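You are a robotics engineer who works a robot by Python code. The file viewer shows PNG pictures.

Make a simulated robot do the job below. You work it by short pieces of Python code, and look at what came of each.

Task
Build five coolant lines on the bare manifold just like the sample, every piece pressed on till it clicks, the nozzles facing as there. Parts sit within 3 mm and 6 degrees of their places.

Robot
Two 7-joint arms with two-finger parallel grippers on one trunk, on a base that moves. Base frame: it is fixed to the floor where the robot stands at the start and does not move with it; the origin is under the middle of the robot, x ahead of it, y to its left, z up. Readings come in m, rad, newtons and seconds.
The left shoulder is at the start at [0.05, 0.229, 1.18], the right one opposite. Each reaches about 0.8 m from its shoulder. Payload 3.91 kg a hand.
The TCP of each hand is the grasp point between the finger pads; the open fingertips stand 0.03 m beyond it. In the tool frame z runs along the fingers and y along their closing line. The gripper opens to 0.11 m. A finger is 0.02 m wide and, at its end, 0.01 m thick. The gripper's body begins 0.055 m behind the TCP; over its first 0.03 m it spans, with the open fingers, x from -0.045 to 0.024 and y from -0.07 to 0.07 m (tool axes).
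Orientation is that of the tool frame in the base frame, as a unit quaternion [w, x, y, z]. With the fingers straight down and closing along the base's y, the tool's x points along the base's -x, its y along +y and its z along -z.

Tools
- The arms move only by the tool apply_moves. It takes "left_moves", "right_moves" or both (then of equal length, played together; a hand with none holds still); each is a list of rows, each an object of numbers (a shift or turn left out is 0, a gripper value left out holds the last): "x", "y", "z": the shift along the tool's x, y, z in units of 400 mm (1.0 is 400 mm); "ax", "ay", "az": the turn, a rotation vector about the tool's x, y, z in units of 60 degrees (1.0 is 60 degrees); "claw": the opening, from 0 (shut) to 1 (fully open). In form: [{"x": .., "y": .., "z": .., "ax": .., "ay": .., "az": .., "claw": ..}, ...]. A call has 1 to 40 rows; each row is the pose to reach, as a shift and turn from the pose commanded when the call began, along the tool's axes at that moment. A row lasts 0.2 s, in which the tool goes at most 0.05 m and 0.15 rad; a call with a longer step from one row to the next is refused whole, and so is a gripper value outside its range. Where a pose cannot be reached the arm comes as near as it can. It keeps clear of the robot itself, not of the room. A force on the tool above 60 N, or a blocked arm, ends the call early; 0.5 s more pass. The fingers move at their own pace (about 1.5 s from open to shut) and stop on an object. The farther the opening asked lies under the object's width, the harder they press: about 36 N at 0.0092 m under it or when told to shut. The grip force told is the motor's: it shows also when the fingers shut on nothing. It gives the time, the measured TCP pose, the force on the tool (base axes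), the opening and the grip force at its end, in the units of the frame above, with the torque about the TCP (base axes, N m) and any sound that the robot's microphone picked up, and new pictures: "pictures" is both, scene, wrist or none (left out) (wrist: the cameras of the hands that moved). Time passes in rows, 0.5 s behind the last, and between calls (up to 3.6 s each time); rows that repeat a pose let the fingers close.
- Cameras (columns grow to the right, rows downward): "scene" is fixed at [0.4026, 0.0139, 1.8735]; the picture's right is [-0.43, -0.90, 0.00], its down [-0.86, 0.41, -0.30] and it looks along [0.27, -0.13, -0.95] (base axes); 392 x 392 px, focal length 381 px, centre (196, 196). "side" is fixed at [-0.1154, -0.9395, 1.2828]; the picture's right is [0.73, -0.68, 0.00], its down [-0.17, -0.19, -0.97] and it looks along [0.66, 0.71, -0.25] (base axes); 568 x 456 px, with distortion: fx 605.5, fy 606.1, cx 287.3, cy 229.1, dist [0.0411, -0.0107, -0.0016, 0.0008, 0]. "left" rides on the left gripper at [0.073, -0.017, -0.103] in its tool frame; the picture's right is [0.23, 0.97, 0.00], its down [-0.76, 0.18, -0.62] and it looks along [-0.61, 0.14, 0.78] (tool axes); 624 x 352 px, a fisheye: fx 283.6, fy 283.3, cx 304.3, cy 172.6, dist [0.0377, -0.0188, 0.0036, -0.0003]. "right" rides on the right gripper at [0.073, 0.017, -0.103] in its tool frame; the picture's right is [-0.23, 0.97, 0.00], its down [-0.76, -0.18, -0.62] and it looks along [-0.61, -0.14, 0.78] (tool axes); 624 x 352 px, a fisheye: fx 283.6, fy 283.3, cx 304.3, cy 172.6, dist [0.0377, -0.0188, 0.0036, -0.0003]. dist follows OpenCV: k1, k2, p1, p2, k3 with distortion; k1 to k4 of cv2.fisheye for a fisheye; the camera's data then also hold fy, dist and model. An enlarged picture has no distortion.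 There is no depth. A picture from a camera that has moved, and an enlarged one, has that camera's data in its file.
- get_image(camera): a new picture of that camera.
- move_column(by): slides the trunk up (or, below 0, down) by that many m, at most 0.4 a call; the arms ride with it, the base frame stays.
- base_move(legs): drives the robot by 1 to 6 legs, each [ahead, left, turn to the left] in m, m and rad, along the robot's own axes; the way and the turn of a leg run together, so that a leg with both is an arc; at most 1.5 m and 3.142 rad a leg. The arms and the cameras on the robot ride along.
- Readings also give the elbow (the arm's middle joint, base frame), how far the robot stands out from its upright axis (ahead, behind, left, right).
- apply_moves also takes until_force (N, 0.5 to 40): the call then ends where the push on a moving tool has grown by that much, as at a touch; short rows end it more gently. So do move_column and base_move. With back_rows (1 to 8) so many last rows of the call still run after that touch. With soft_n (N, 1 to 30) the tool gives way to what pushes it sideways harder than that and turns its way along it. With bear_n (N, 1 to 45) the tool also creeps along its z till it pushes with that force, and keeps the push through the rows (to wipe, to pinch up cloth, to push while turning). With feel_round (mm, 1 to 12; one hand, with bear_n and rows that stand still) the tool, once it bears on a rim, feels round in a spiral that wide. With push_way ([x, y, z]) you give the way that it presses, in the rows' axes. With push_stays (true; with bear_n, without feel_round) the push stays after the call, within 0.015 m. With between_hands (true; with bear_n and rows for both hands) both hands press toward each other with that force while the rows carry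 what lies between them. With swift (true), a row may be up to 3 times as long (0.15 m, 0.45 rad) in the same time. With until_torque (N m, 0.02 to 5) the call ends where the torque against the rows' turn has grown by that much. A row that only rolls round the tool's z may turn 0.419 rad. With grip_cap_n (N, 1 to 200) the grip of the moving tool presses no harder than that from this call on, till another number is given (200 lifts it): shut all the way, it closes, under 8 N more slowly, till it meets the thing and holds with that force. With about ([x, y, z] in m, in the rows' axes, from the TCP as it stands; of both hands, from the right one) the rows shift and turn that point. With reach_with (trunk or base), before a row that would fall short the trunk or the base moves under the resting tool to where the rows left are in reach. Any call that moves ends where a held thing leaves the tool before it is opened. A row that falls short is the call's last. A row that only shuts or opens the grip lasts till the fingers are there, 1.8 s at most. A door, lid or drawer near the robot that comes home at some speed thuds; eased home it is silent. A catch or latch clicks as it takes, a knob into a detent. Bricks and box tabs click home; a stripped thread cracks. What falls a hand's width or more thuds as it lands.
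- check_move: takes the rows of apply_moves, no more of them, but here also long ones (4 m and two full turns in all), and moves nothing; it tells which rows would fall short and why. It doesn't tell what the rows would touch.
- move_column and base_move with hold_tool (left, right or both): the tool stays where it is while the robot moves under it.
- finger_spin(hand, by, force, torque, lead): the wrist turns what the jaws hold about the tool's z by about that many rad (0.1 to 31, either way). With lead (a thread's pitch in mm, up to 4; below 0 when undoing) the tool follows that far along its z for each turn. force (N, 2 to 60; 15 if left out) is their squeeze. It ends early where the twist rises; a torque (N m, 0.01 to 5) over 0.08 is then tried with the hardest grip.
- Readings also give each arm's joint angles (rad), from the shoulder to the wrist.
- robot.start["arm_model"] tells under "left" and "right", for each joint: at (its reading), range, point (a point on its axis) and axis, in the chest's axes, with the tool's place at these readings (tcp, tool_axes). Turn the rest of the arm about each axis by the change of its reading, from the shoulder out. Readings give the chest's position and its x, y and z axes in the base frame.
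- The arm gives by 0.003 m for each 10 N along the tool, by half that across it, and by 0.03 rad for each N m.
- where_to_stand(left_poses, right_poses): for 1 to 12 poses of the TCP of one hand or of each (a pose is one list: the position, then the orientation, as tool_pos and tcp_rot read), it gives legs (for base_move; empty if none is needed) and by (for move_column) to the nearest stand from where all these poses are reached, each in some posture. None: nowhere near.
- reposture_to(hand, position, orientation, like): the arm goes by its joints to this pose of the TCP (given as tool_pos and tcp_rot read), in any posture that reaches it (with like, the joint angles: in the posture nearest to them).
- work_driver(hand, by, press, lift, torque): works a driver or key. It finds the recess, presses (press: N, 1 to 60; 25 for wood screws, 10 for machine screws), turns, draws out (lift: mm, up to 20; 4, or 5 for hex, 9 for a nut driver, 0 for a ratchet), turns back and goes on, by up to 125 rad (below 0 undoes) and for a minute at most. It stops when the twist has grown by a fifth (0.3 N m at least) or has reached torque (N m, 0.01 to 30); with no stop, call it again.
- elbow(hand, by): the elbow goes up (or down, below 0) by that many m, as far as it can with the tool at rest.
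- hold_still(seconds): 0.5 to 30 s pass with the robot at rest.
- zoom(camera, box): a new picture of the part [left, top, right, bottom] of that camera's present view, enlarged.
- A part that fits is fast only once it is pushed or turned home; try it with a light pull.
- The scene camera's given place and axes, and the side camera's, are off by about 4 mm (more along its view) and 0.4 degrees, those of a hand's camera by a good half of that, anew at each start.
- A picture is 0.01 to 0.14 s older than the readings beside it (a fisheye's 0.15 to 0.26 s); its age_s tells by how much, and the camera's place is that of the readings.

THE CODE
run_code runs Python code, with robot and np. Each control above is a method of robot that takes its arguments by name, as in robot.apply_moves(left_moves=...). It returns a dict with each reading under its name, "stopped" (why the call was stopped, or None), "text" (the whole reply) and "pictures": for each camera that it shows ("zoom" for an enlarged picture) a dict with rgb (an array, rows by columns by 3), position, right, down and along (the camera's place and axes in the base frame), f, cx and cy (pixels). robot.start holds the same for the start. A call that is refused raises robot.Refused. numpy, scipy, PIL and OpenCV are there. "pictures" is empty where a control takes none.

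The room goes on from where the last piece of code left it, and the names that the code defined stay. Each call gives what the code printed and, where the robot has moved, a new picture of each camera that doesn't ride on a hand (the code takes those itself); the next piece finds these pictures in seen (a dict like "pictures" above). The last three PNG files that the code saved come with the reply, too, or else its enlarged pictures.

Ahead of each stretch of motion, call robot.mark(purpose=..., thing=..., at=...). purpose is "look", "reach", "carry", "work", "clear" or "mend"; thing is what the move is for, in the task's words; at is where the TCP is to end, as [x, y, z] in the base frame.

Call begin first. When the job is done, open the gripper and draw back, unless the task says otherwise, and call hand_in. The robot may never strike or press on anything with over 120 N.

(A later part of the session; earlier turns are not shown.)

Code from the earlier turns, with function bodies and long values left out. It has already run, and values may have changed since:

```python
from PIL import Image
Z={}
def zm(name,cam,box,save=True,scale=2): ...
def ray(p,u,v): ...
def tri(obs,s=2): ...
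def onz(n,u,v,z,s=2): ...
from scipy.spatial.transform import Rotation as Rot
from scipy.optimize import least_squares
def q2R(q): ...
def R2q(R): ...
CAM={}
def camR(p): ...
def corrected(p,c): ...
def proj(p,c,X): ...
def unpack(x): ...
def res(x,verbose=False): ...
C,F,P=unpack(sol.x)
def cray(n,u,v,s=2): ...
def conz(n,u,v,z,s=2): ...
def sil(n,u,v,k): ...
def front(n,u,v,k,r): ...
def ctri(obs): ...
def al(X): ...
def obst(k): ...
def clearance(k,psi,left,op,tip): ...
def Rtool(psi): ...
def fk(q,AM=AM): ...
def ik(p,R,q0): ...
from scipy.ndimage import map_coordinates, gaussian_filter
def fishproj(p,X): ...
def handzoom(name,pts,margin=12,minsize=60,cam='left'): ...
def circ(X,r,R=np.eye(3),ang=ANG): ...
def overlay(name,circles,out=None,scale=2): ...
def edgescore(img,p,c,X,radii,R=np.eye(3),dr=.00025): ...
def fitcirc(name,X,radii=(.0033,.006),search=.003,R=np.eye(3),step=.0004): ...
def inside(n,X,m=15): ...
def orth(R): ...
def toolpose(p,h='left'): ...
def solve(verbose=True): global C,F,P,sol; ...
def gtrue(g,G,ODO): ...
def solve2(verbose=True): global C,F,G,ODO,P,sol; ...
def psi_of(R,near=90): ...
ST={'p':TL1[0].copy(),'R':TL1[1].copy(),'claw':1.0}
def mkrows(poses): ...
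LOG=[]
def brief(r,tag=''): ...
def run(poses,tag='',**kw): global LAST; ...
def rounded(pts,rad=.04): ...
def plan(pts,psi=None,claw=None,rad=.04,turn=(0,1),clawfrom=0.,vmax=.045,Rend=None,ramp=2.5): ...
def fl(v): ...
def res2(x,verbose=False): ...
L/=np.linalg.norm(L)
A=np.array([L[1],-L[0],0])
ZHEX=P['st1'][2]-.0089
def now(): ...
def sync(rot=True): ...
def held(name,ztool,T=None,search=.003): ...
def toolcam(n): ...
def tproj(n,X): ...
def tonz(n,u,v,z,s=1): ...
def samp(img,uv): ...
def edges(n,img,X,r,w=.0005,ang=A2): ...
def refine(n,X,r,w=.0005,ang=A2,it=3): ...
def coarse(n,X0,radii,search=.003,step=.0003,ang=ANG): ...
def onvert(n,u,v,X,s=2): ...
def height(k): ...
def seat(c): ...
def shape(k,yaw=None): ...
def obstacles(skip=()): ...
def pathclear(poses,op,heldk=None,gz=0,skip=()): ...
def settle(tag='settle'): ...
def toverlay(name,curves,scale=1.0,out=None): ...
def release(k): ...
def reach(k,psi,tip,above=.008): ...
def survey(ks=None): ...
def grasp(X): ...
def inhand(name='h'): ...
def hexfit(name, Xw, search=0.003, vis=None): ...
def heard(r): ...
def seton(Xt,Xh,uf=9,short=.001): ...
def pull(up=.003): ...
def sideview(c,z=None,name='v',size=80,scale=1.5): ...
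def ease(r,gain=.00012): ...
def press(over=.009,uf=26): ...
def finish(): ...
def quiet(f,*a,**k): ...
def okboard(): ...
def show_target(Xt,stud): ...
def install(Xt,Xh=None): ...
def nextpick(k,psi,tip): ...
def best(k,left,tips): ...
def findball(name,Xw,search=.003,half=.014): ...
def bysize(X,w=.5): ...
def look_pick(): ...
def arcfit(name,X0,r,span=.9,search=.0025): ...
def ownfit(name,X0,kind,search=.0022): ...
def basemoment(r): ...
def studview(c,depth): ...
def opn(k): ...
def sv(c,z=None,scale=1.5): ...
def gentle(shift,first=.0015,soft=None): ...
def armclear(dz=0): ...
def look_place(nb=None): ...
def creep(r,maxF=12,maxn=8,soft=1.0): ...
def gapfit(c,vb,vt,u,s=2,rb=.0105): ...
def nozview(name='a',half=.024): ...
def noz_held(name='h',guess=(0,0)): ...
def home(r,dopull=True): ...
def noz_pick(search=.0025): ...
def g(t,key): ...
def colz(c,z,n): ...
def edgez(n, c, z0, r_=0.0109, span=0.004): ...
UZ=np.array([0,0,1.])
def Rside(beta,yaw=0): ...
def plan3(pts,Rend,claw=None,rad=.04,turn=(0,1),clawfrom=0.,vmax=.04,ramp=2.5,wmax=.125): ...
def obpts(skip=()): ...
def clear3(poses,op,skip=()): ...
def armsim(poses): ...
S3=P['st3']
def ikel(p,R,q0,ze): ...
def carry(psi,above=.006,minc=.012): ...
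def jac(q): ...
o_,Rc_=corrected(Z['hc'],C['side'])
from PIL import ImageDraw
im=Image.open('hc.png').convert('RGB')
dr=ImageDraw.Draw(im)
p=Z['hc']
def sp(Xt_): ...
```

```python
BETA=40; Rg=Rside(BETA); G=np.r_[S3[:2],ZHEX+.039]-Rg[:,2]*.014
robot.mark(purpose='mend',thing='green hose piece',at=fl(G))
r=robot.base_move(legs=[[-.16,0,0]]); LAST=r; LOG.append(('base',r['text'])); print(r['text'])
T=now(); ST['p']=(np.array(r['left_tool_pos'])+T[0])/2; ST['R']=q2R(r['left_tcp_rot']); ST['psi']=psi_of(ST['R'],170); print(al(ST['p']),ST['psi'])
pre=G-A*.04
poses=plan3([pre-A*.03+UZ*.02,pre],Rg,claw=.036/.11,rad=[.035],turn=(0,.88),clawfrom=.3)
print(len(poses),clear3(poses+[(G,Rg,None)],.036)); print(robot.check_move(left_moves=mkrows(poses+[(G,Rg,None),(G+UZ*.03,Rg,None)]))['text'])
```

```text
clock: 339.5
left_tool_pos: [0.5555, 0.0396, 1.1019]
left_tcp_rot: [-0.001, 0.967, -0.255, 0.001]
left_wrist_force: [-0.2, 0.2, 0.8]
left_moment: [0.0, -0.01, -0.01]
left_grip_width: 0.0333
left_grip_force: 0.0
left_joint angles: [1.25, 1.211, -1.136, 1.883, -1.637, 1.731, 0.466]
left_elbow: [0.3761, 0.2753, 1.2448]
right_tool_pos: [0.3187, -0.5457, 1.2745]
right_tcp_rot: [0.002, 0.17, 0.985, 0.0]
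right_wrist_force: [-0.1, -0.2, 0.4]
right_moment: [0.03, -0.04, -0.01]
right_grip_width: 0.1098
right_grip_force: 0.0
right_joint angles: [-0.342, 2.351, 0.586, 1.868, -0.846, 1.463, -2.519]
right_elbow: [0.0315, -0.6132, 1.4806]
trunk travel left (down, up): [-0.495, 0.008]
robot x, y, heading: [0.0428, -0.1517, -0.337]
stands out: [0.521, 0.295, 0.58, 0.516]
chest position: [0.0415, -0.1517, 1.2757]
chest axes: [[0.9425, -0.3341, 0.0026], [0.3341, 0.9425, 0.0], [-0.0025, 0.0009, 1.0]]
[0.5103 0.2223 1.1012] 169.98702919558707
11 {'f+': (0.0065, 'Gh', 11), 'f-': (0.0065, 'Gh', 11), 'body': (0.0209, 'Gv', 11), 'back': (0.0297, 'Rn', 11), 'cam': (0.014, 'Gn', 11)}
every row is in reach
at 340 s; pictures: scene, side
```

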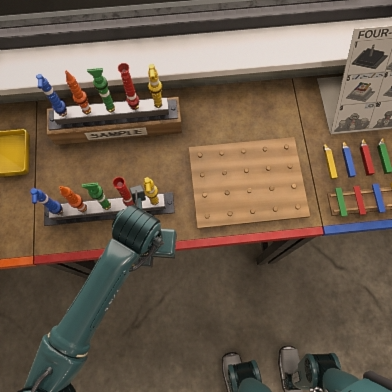

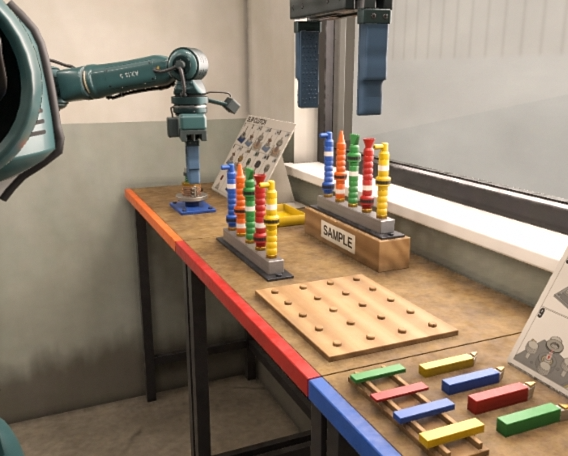

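```python
print(clear3(poses,.036))
r=run(poses,'mend reach',); r=settle(); LAST=r
print(al(ST['p']),al(pre))
T=now(); Xg=ST['R'].T@(np.r_[S3[:2],ZHEX+.039]-ST['p']); print(Xg*1000)
def wt(Xw): return ST['R'].T@(np.asarray(Xw)-ST['p'])
handzoom('m',[T[0]+T[1]@wt(np.r_[S3[:2],ZHEX+z]+L*s*.025) for z in(-.012,.09) for s in(1,-1)],margin=4)
an=np.linspace(0,2*np.pi,24,endpoint=False)
ring=lambda z,r_: np.array([wt(np.r_[S3[:2],ZHEX+z]+r_*(A*np.cos(a)+L*np.sin(a))) for a in an])
toverlay('m',[ring(0,.011),ring(.0553,.0109),ring(.0553+.0134,.0109),ring(.0553+.0245,.0109)],scale=1.5)
Image.fromarray(robot.get_image(camera='left')['pictures']['left']['rgb']).resize((1248,704),Image.BICUBIC).save('l.png')
sv('G',z=.965,scale=2)
```

```text
{'f+': (0.0164, 'Gh', 10), 'f-': (0.0166, 'Gh', 10), 'body': (0.0609, 'Gv', 10), 'back': (0.0697, 'Rn', 10), 'cam': (0.0466, 'Gn', 10)}
mend reach t 342.3 pos [0.7093 0.1206 0.9497] err mm [ 2.5 -1.7 -1. ] rot mrad [ 3.  2. -2.] F [-1.1, 0.5, 0.2] M [-0.02, 0.0, -0.01] w 0.0362 0.0 | None ["left joints allow a turn about the tool's z of: [4.363, -3.84]"]
settle read-cmd [ 3.5 -1.5 -0.5] cam-cmd [ 2.4 -1.8 -3.2] rot [ 2.1  4.3 -2.4] F [-0.7, 0.3, -0.8] q [0.778, 1.295, -1.248, 1.517, -2.356, 0.314, 0.719] elbow [0.3321, 0.2997, 1.205]
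[0.6277 0.3511 0.9493] [0.6252 0.3515 0.9507]
[25.236  -0.4736 41.8036]
at 343 s; pictures: scene, side, m.png, l.png, v.png
```

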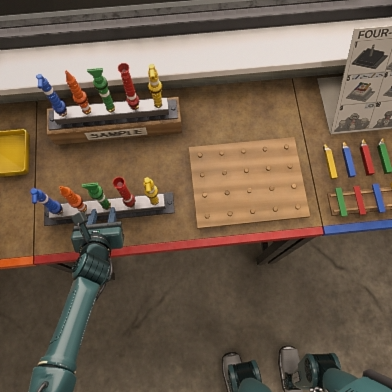

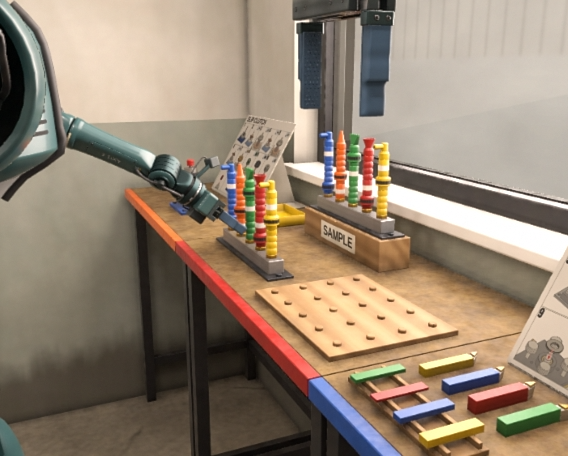

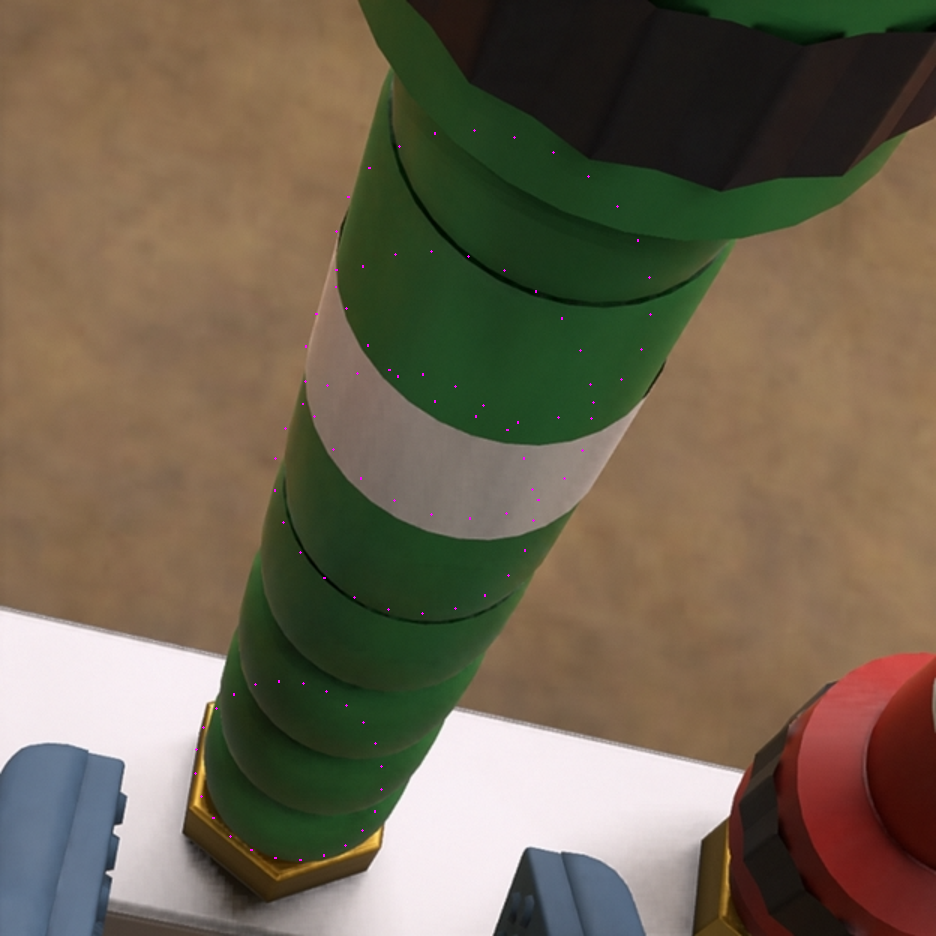

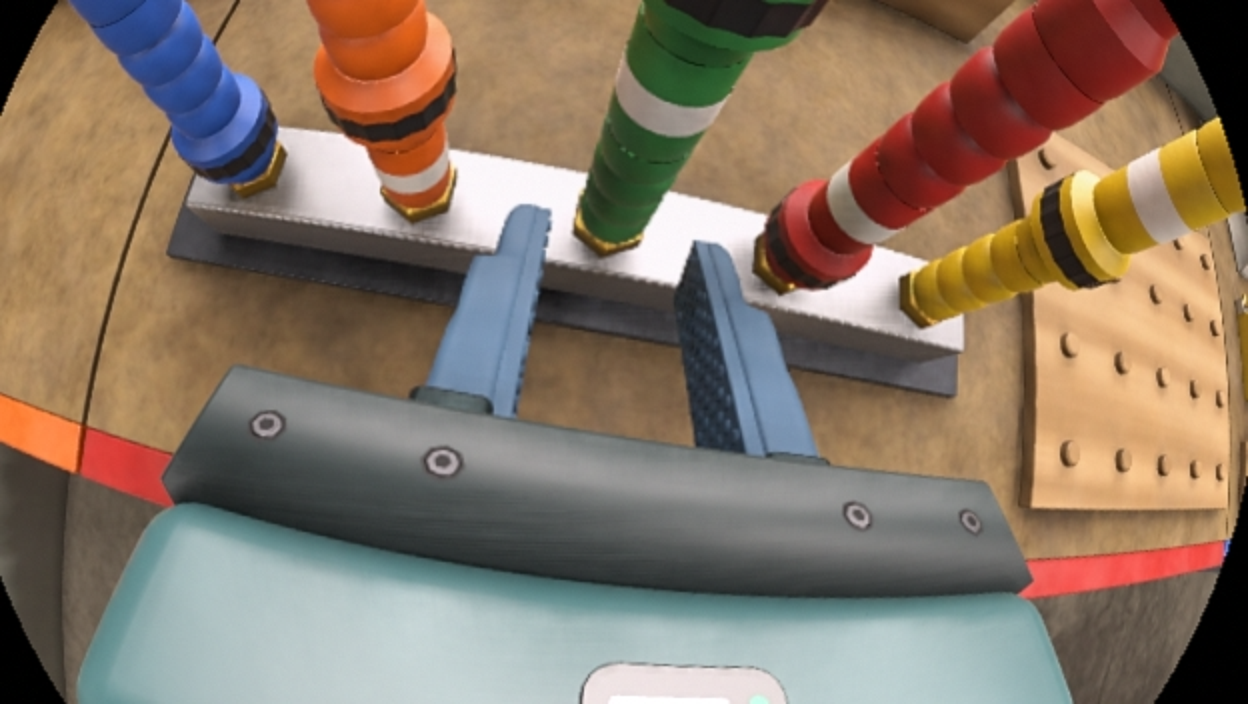

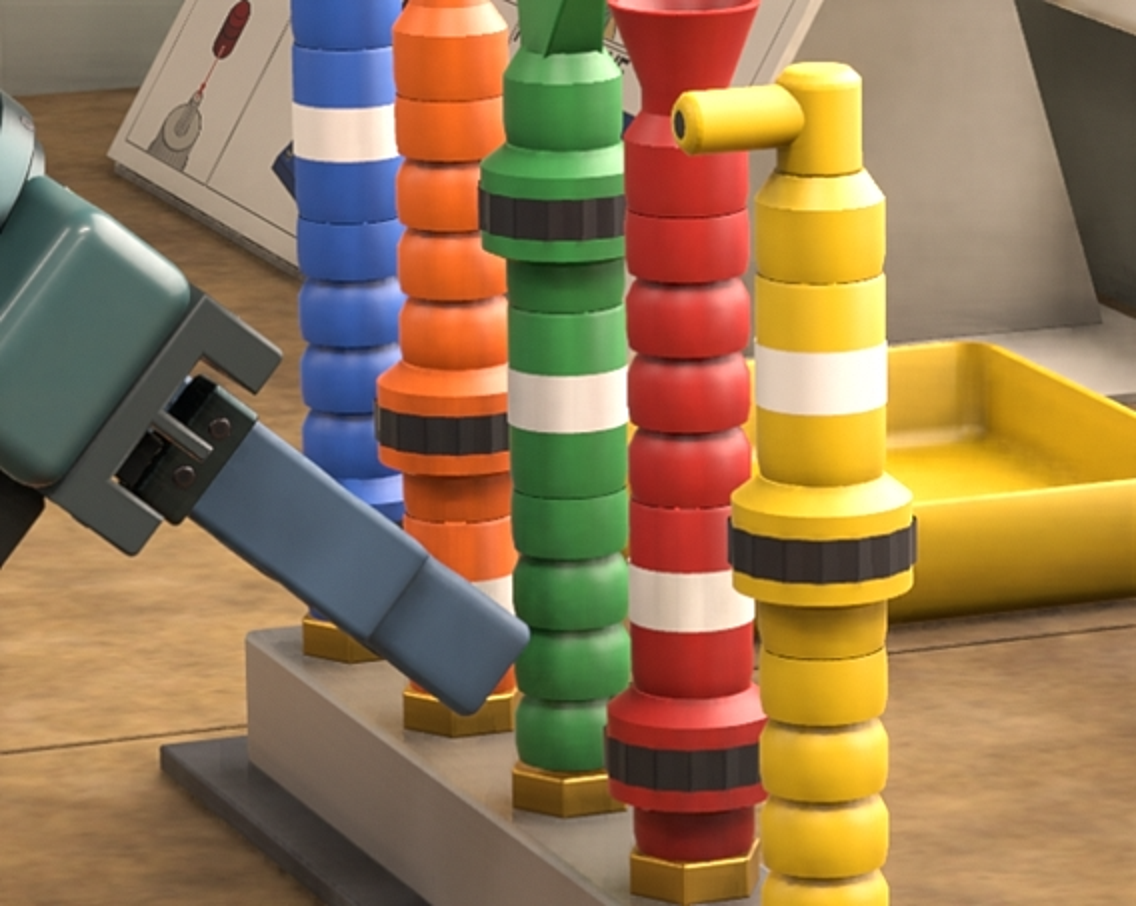

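```python
def stackfit(name='m',lift=.0013,zr=(.043,.086),hexring=True):
    # fit offsets (a,l,z) of the green stack relative to the model, in the hand picture
    img=gaussian_filter(Z[name]['rgb'].astype(float),(1,1,0)); oc=ST['p']+ST['R']@toolcam(name)[0]
    def pts(d,dr):
        c=np.r_[S3[:2],ZHEX+lift]+A*d[0]+L*d[1]+UZ*d[2]; out=[]
        v=oc[:2]-c[:2]; D=np.linalg.norm(v); a0=np.arctan2(v[1],v[0]); da=np.arccos(.011/D)
        for s in(1,-1):
            e=np.array([np.cos(a0+s*da),np.sin(a0+s*da),0]); out+=[c+UZ*z+e*(.011+dr) for z in np.linspace(*zr,25)]
        for z in (.054+.0134,.054+.0245):
            out+=[c+UZ*(z+dr*2)+.011*np.array([np.cos(a0+t),np.sin(a0+t),0]) for t in np.linspace(-1,1,15)]
        return (np.array(out)-ST['p'])@ST['R']
    def score(d,w=.0002):
        a,b=samp(img,tproj(name,pts(d,-w))),samp(img,tproj(name,pts(d,w))); return np.clip(np.linalg.norm(a-b,axis=-1),0,60).mean()
    best=max(((score(np.array([i,j,k]),.0004),(i,j,k)) for i in np.arange(-.004,.0041,.001) for j in np.arange(-.004,.0041,.0005) for k in np.arange(-.004,.0041,.001)))
    from scipy.optimize import minimize
    s=minimize(lambda x:-score(x/1000,.00012),np.array(best[1])*1000,method='Nelder-Mead',options=dict(initial_simplex=np.array(best[1])*1000+np.vstack([np.zeros(3),np.eye(3)*.4]),xatol=.01)); d=s.x/1000
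    toverlay(name,[pts(d,0)],scale=1.5); print('offset a,l,z mm',(d*1000).round(2),'score',round(-s.fun,1)); return d
d=stackfit()
```

```text
offset a,l,z mm [-3.45 -0.28  2.89] score 42.9
at 343 s; pictures: m.png
```

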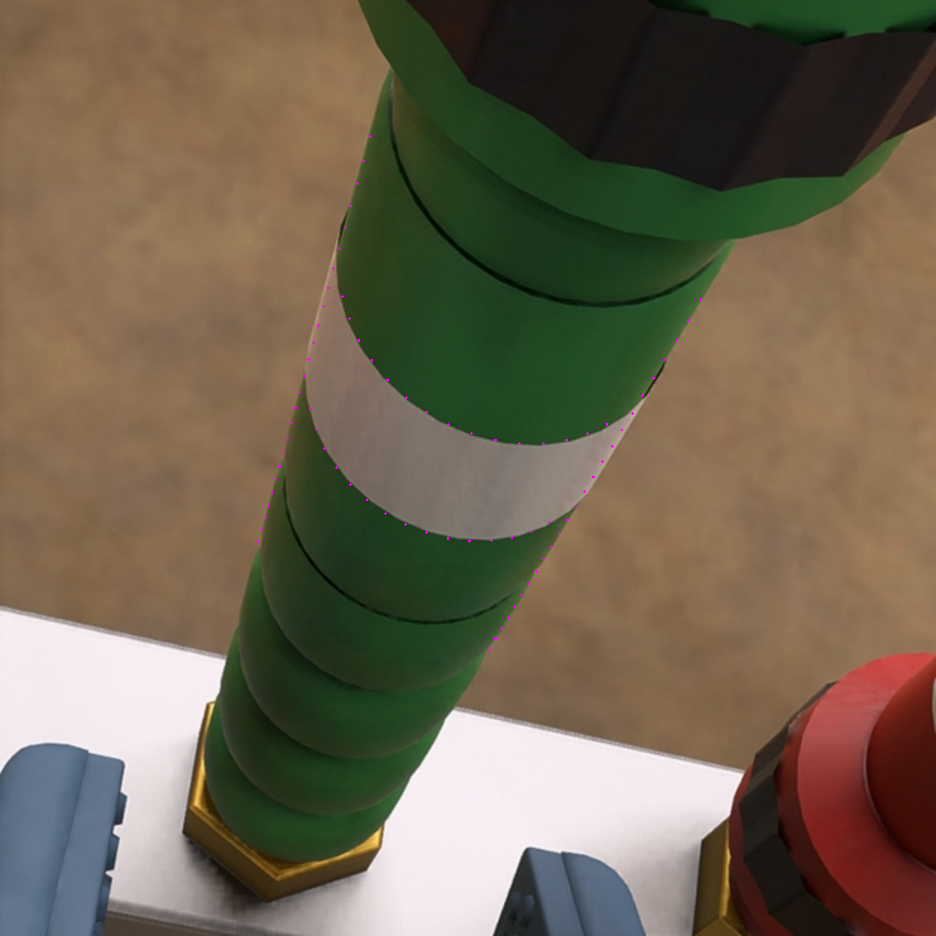

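```python
def sideover(n,polys,scale=2,fn='v.png'):
    p=Z[n]; o_,Rc_=corrected(p,C['side']); im=Image.fromarray(p['rgb']); im=im.resize((im.width*scale,im.height*scale),Image.BICUBIC); dr=ImageDraw.Draw(im)
    for pl in polys:
        q=(np.array(pl)-o_)@Rc_; uv=np.c_[q[:,0]/q[:,2]*p['f']+p['cx']+.5,q[:,1]/q[:,2]*p['f']+p['cy']+.5]*scale; dr.line([tuple(x) for x in uv],fill=(255,0,255))
    im.save(fn)
tw=lambda Xt_: ST['p']+ST['R']@np.array(Xt_)
yy=.018+.009
sideover('v',[[tw((.01,yy,-.02)),tw((.01,yy,.03)),tw((-.01,yy,.03)),tw((-.01,yy,-.02))]])
```

```text
at 343 s; pictures: v.png
```

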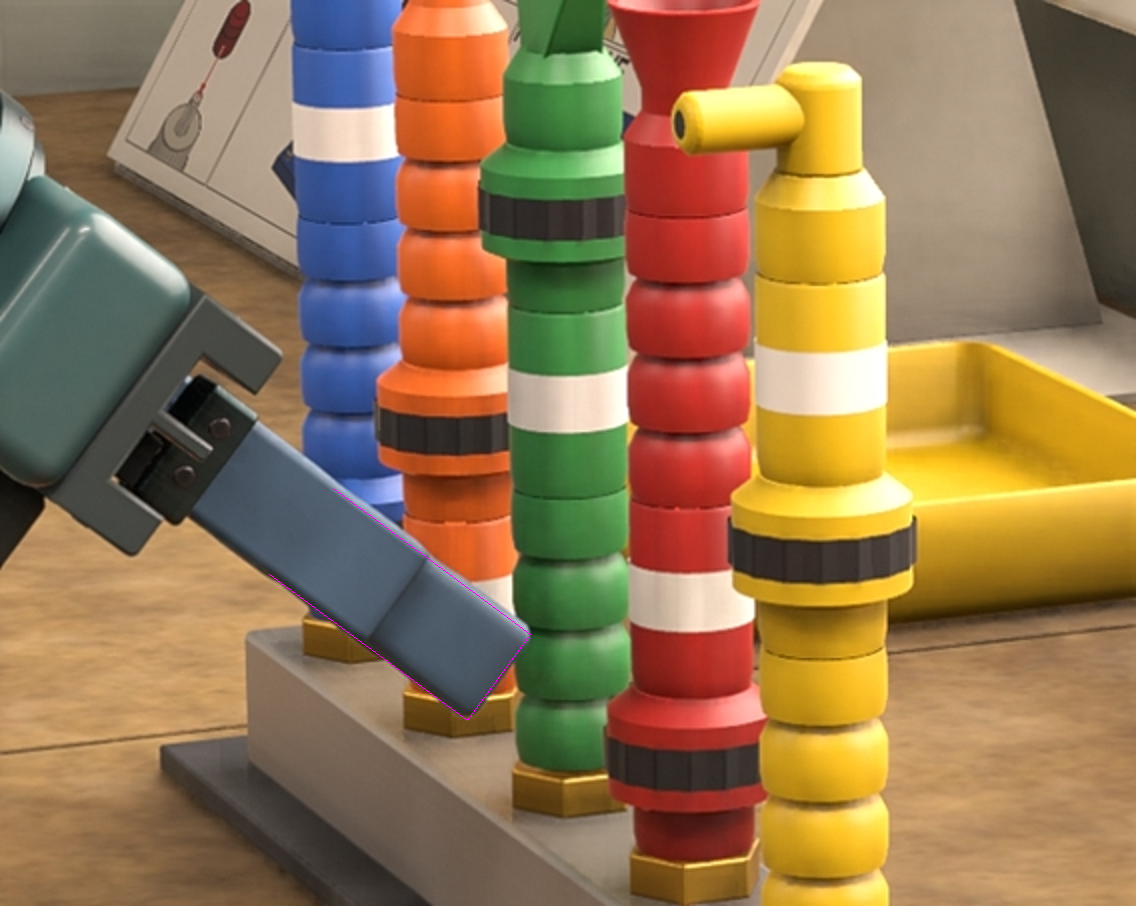

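```python
Gc=G-L*.0009
poses=plan3([Gc],Rg,vmax=.016,ramp=2); print(len(poses),clear3(poses,.036))
r=run(poses,'mend in',until_force=3); assert not r['stopped']
r=robot.hold_still(seconds=.5); LAST=r; T=now(); print(al(np.array(r['left_tool_pos'])),al(T[0]),al(ST['p']),(Rot.from_matrix(q2R(r['left_tcp_rot'])@ST['R'].T).as_rotvec()@np.c_[A,L,UZ]*1000).round(1))
handzoom('m',[T[0]+T[1]@wt(np.r_[S3[:2],ZHEX+z]+L*s*.025) for z in(-.012,.09) for s in(1,-1)],margin=4)
d=stackfit()
sv('G',z=.965,scale=2); sideover('v',[[tw((.01,yy,-.02)),tw((.01,yy,.03)),tw((-.01,yy,.03)),tw((-.01,yy,-.02))]])
```

```text
4 {'f+': (0.0072, 'Gh', 2), 'f-': (0.0056, 'Gh', 3), 'body': (0.0209, 'Gv', 3), 'back': (0.0297, 'Rn', 3), 'cam': (0.014, 'Gn', 3)}
mend in t 344.7 pos [0.7457 0.1096 0.9512] err mm [1.5 1.6 0.5] rot mrad [ 3.  2. -2.] F [0.8, 0.2, 0.2] M [0.0, 0.04, 0.02] w 0.0362 0.0 | None ["left joints allow a turn about the tool's z of: [4.538, -3.84]"]
[0.666  0.3524 0.9512] [0.6663 0.3515 0.9498] [0.6652 0.3506 0.9507] [ 1.8  2.9 -2. ]
offset a,l,z mm [-2.7  -1.41  3.42] score 32.3
at 345 s; pictures: scene, side, m.png, v.png
```

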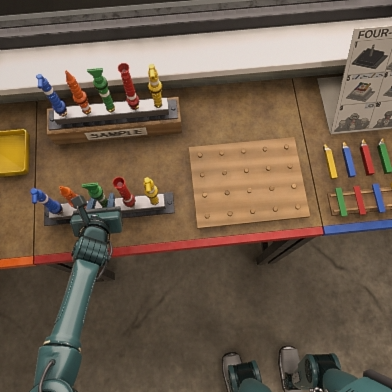

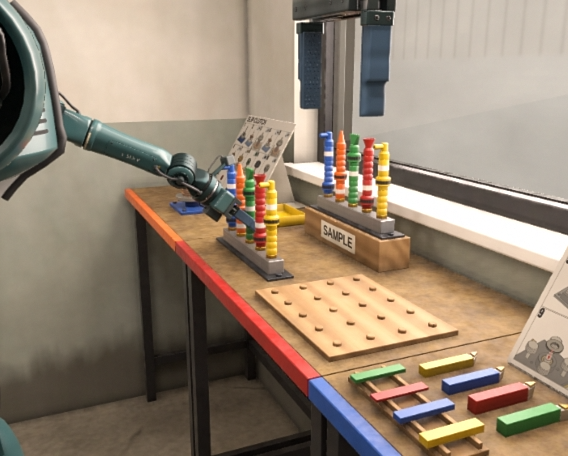

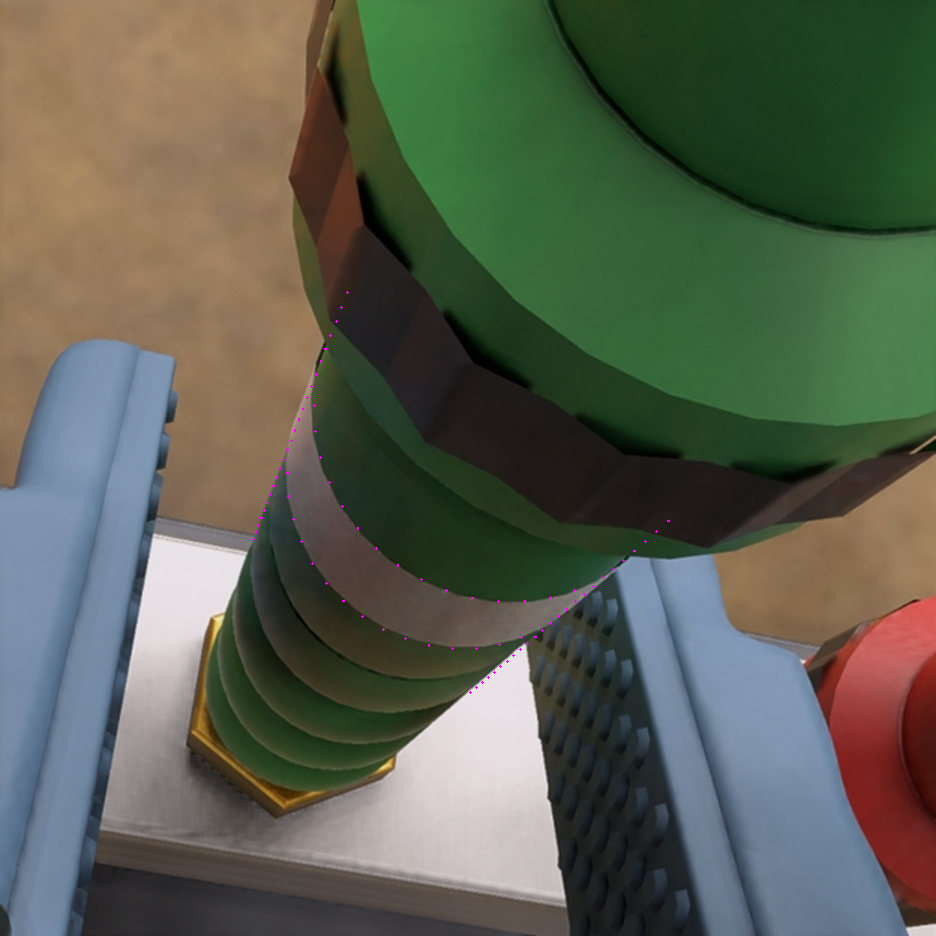

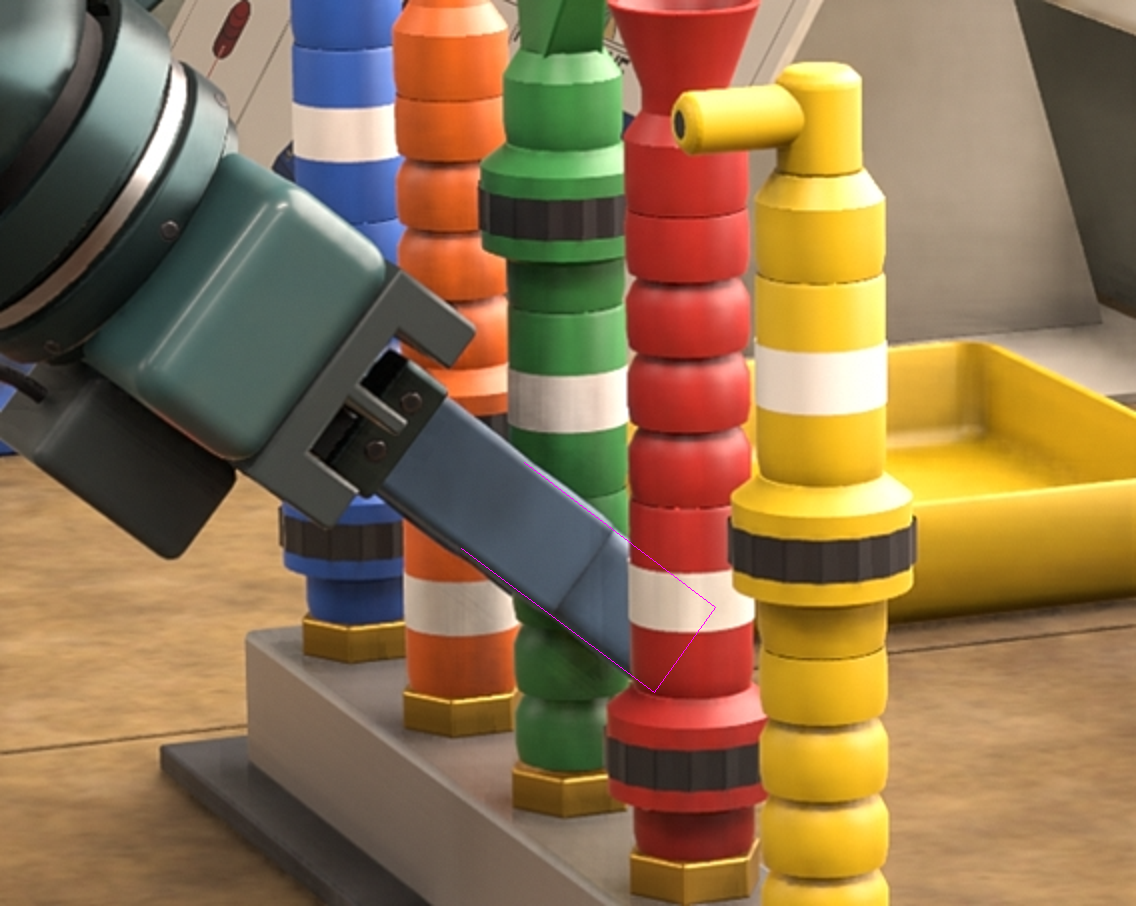

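```python
p=ST['p']-L*.0011
r=run([(p,ST['R'],None),(p,ST['R'],None),(p,ST['R'],0.0)],'mend grip'); print(g(r['text'],'left_mean force'))
a4=colz('G',.985,'g4'); b0=ZHEX+.054; print([round((edgez('g4','G',b0+h)-b0)*1000,2) for h in (.0145,.0255)])
print(np.array(r['left_wrist_force'])@np.c_[A,L,UZ],np.array(r['left_moment'])@np.c_[A,L,UZ])
```

```text
mend grip t 346.4 pos [0.7444 0.107  0.9505] err mm [ 0.6 -0.  -0.2] rot mrad [-1. -4. -1.] F [0.5, -0.4, 0.5] M [-0.03, -0.03, 0.01] w 0.021 35.9 | None ["left joints allow a turn about the tool's z of: [4.538, -3.84]"]
[0.11, -0.01, 0.29]
[np.float64(14.86), np.float64(25.93)]
[ 0.605  -0.2098  0.5   ] [-0.0182 -0.0383  0.01  ]
at 346 s; pictures: scene, side, v.png
```

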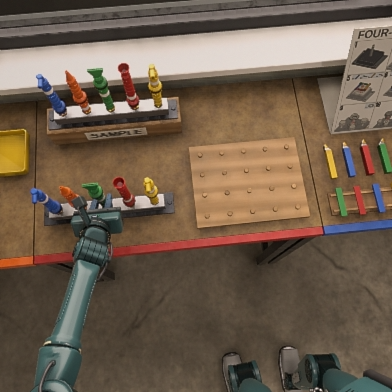

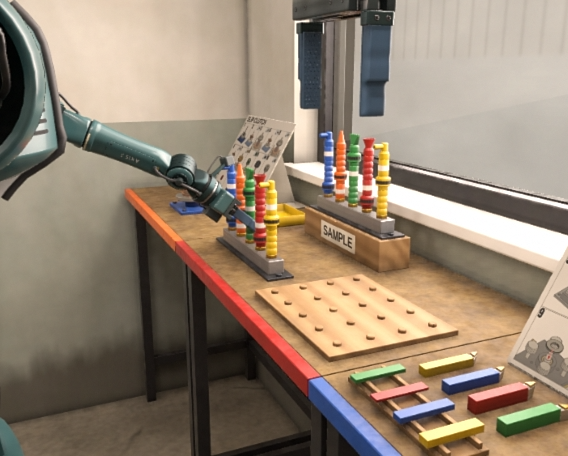

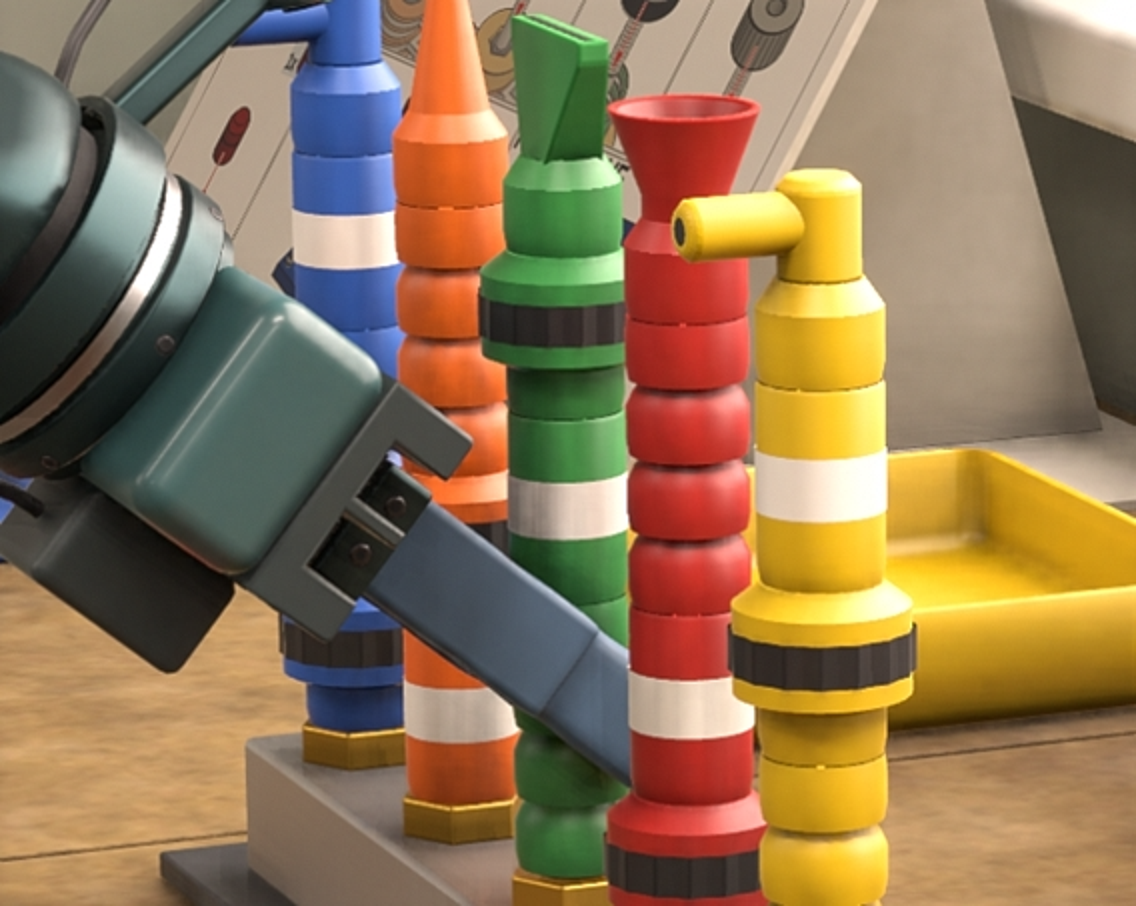

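```python
p_grip=ST['p'].copy(); R_grip=ST['R'].copy(); rd0=np.array(r['left_tool_pos'])
ref_side=colz('G',.945,'ref'); ref_hand=robot.get_image(camera='left')['pictures']['left']['rgb'].copy()
robot.mark(purpose='mend',thing='green hose piece',at=fl(p_grip))
ups=[(p_grip+UZ*z,R_grip,None) for z in (.003,.010,.020,.029,.033)]
r=run(ups,'mend lift',until_force=4); print(g(r['text'],'left_mean force'))
a5=colz('G',.985,'g5')
```

```text
mend lift t 348.4 pos [0.7436 0.1089 0.984 ] err mm [-0.2  1.9  0.3] rot mrad [-2. -3. -3.] F [-0.3, 0.2, -0.2] M [0.02, 0.03, -0.02] w 0.021 35.7 | None ["left joints allow a turn about the tool's z of: [4.538, -3.84]"]
None
at 348 s; pictures: scene, side, v.png
```

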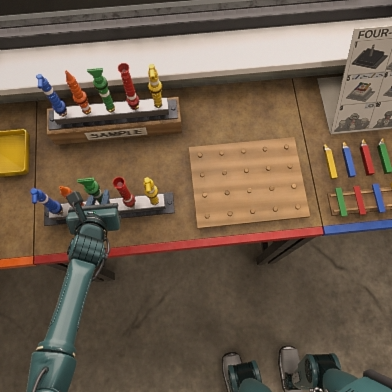

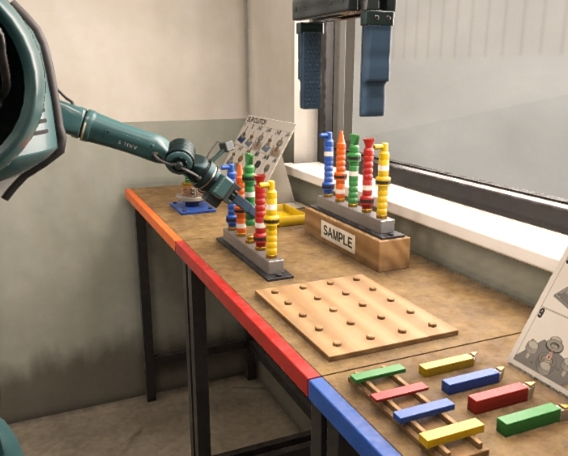

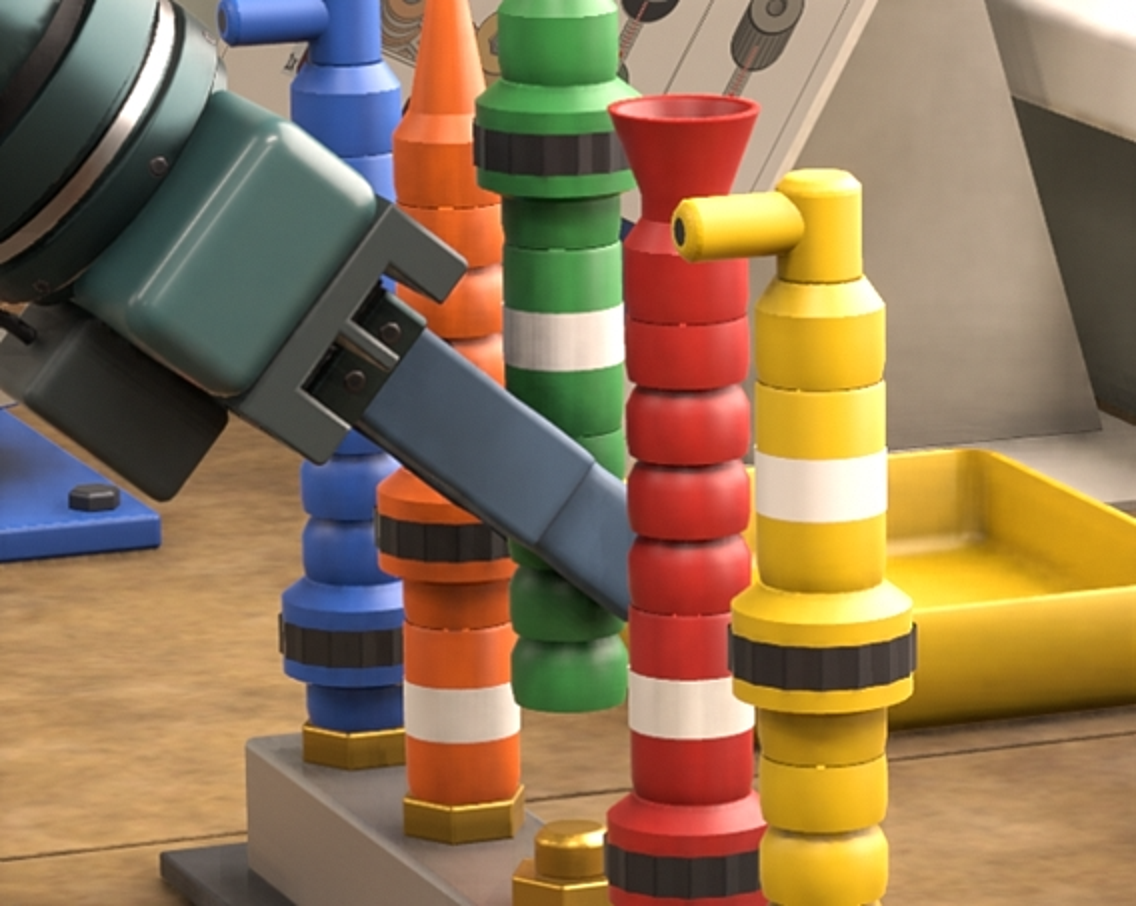

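```python
dn=[(p_grip+UZ*z,R_grip,None) for z in (.029,.022,.016,.013,.013)]
r=run(dn,'mend lower'); r=robot.hold_still(seconds=.5); LAST=r; print(al(np.array(r['left_tool_pos']))-al(rd0))
T=now(); handzoom('m',[T[0]+T[1]@wt(np.r_[S3[:2],ZHEX]+L*s*.03+A*t*.03) for t in(1,-1) for s in(1,-1)],margin=4)
toverlay('m',[ring(0,.011)],scale=1.5)
a6=colz('G',.945,'g6'); im=np.hstack([ref_side[200:400,230:340],a6[200:400,230:340]]); Image.fromarray(im).resize((im.shape[1]*5,im.shape[0]*5),Image.BICUBIC).save('v.png')
cur=robot.get_image(camera='left')['pictures']['left']['rgb']; im=np.vstack([ref_hand[40:200,150:470],cur[40:200,150:470]]); Image.fromarray(im).resize((im.shape[1]*3,im.shape[0]*3),Image.BICUBIC).save('l.png')
```

```text
mend lower t 349.7 pos [0.7454 0.109  0.9627] err mm [ 1.6  2.  -1. ] rot mrad [-1. -4. -1.] F [-0.1, -0.3, -0.4] M [0.03, -0.02, 0.02] w 0.021 35.9 | None ["left joints allow a turn about the tool's z of: [4.538, -3.84]"]
[0.0003 0.0017 0.0123]
at 350 s; pictures: scene, side, m.png, v.png, l.png
```

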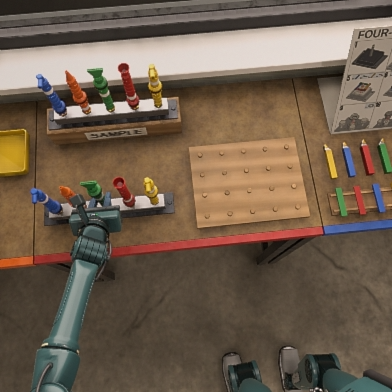

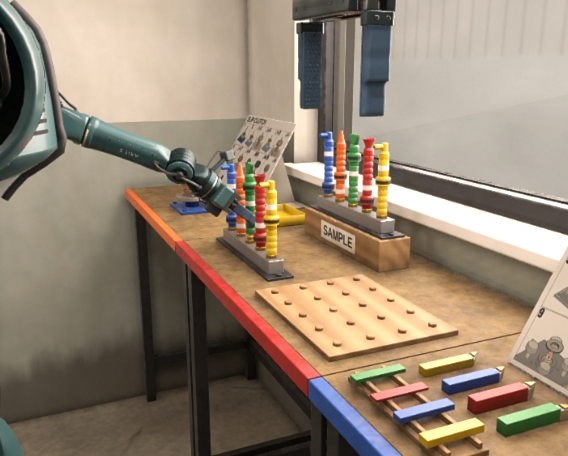

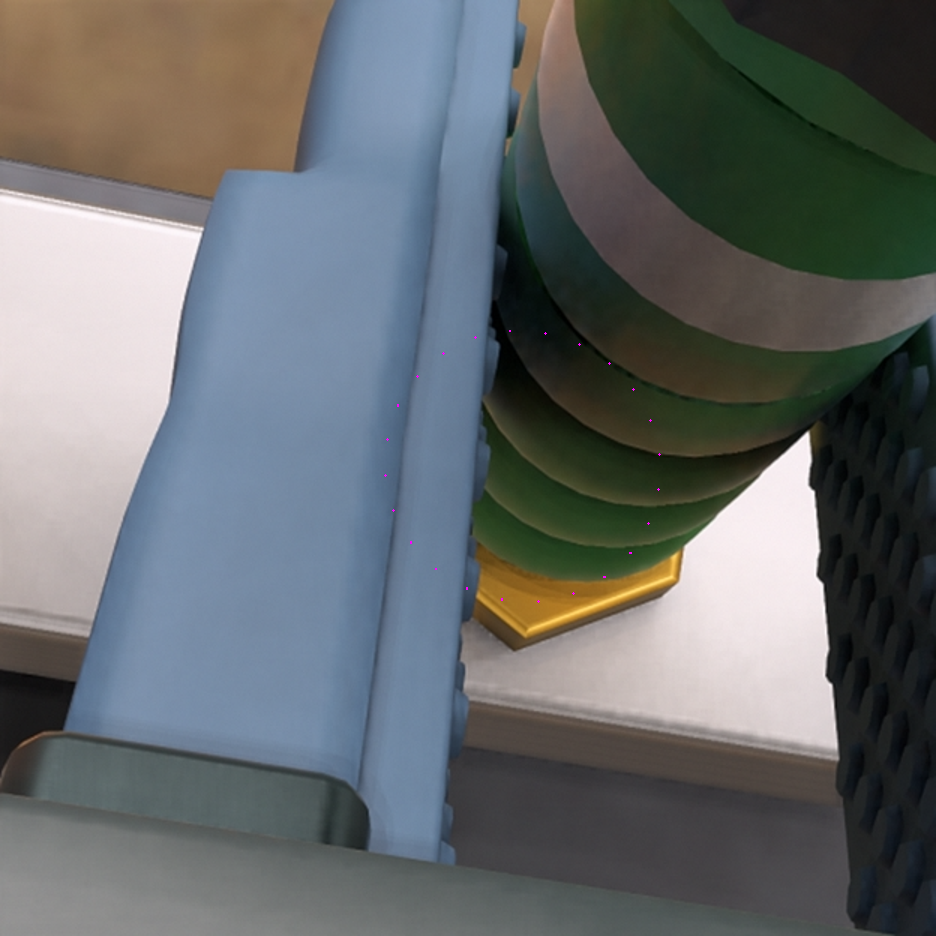

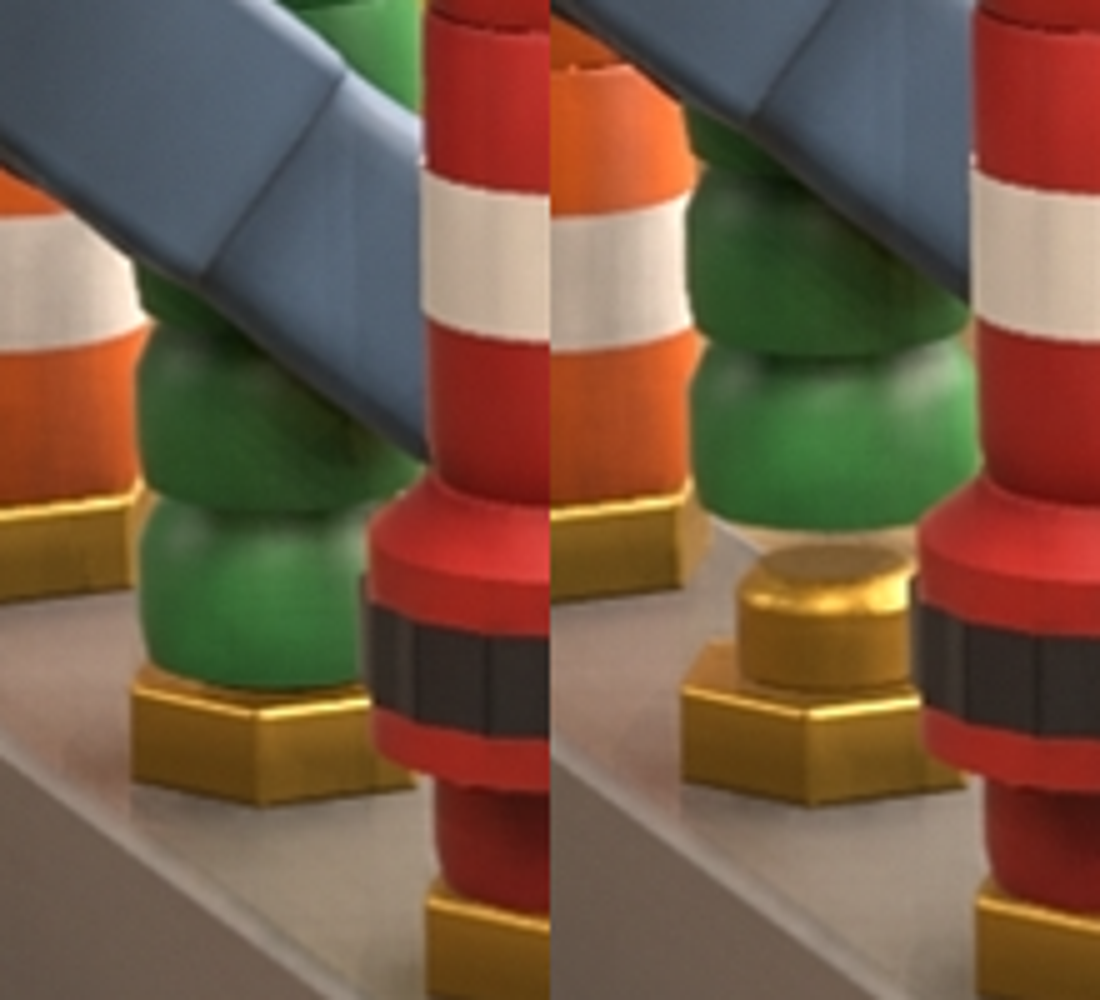

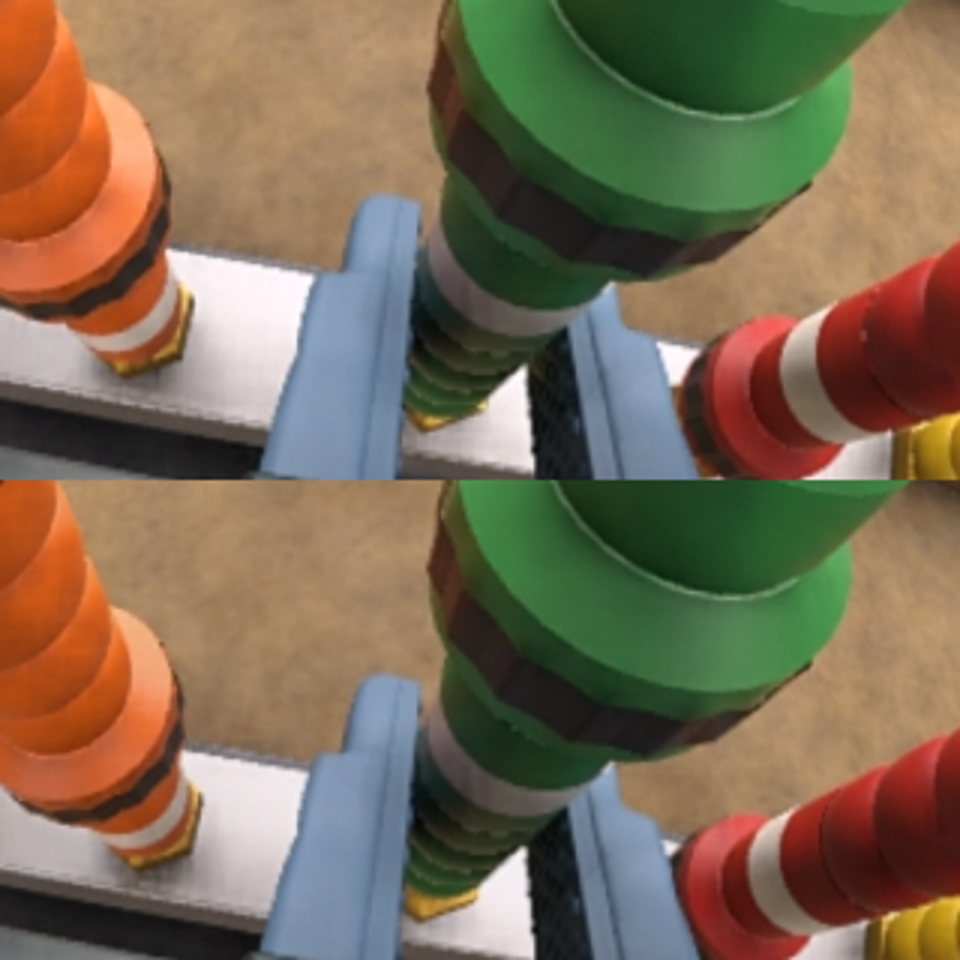

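```python
def hray(n,u,v,s):
    o,R=toolcam(n); p=Z[n]; d=R@np.array([(u/s-p['cx'])/p['f'],(v/s-p['cy'])/p['f'],1]); return ST['p']+ST['R']@o, ST['R']@d
def honz(n,u,v,z,s):
    o,d=hray(n,u,v,s); return o+d*(z-o[2])/d[2]
c1=honz('m',519,650,ZHEX-.0075,1.5); c2=honz('m',679,584,ZHEX-.0075,1.5); c1t=honz('m',524,640,ZHEX-.0006,1.5); c2t=honz('m',683,568,ZHEX-.0006,1.5)
for a_,b_ in ((c1,c2),(c1t,c2t)):
    e=b_-a_; cen=(a_+b_)/2+np.cross(UZ,e)*.866; print(np.linalg.norm(e).round(4),al(cen).round(4),'hand l',al(ST['p'])[1].round(4))
# same by tracking between the two fisheye pictures
import cv2
pl=robot.get_image(camera='left')['pictures']['left']; T=toolpose(pl)
def fp(Xw,p,R): return fishproj(pl,np.array([T[0]+T[1]@(R.T@(x-p)) for x in Xw]))
gx=np.array([np.r_[P[s][:2],ZHEX-.002]+A*a+L*l for s,ls in (('st2',np.arange(-.018,.016,.0007)),('st5',np.arange(-.015,.018,.0007))) for a in np.arange(-.017,-.008,.0005) for l in ls])
f0=samp(gaussian_filter(ref_hand.astype(float),(.7,.7,0)),fp(gx,p_grip,R_grip)); i1=gaussian_filter(pl['rgb'].astype(float),(.7,.7,0))
s=least_squares(lambda x:(samp(i1,fp(gx,p_grip+A*x[0]/1000+L*x[1]/1000+UZ*.0125,R_grip))*x[2]-f0).ravel(),[0.01,0.01,1],diff_step=None,x_scale=[1,1,.1],jac='3-point'); print('hand moved a,l mm',s.x.round(2))
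```

```text
0.0145 [0.6769 0.3494 0.8952] hand l 0.3495
0.0141 [0.6763 0.3503 0.9021] hand l 0.3495
hand moved a,l mm [0.36 0.32 1.05]
at 350 s; pictures: none, as the robot has not moved
```

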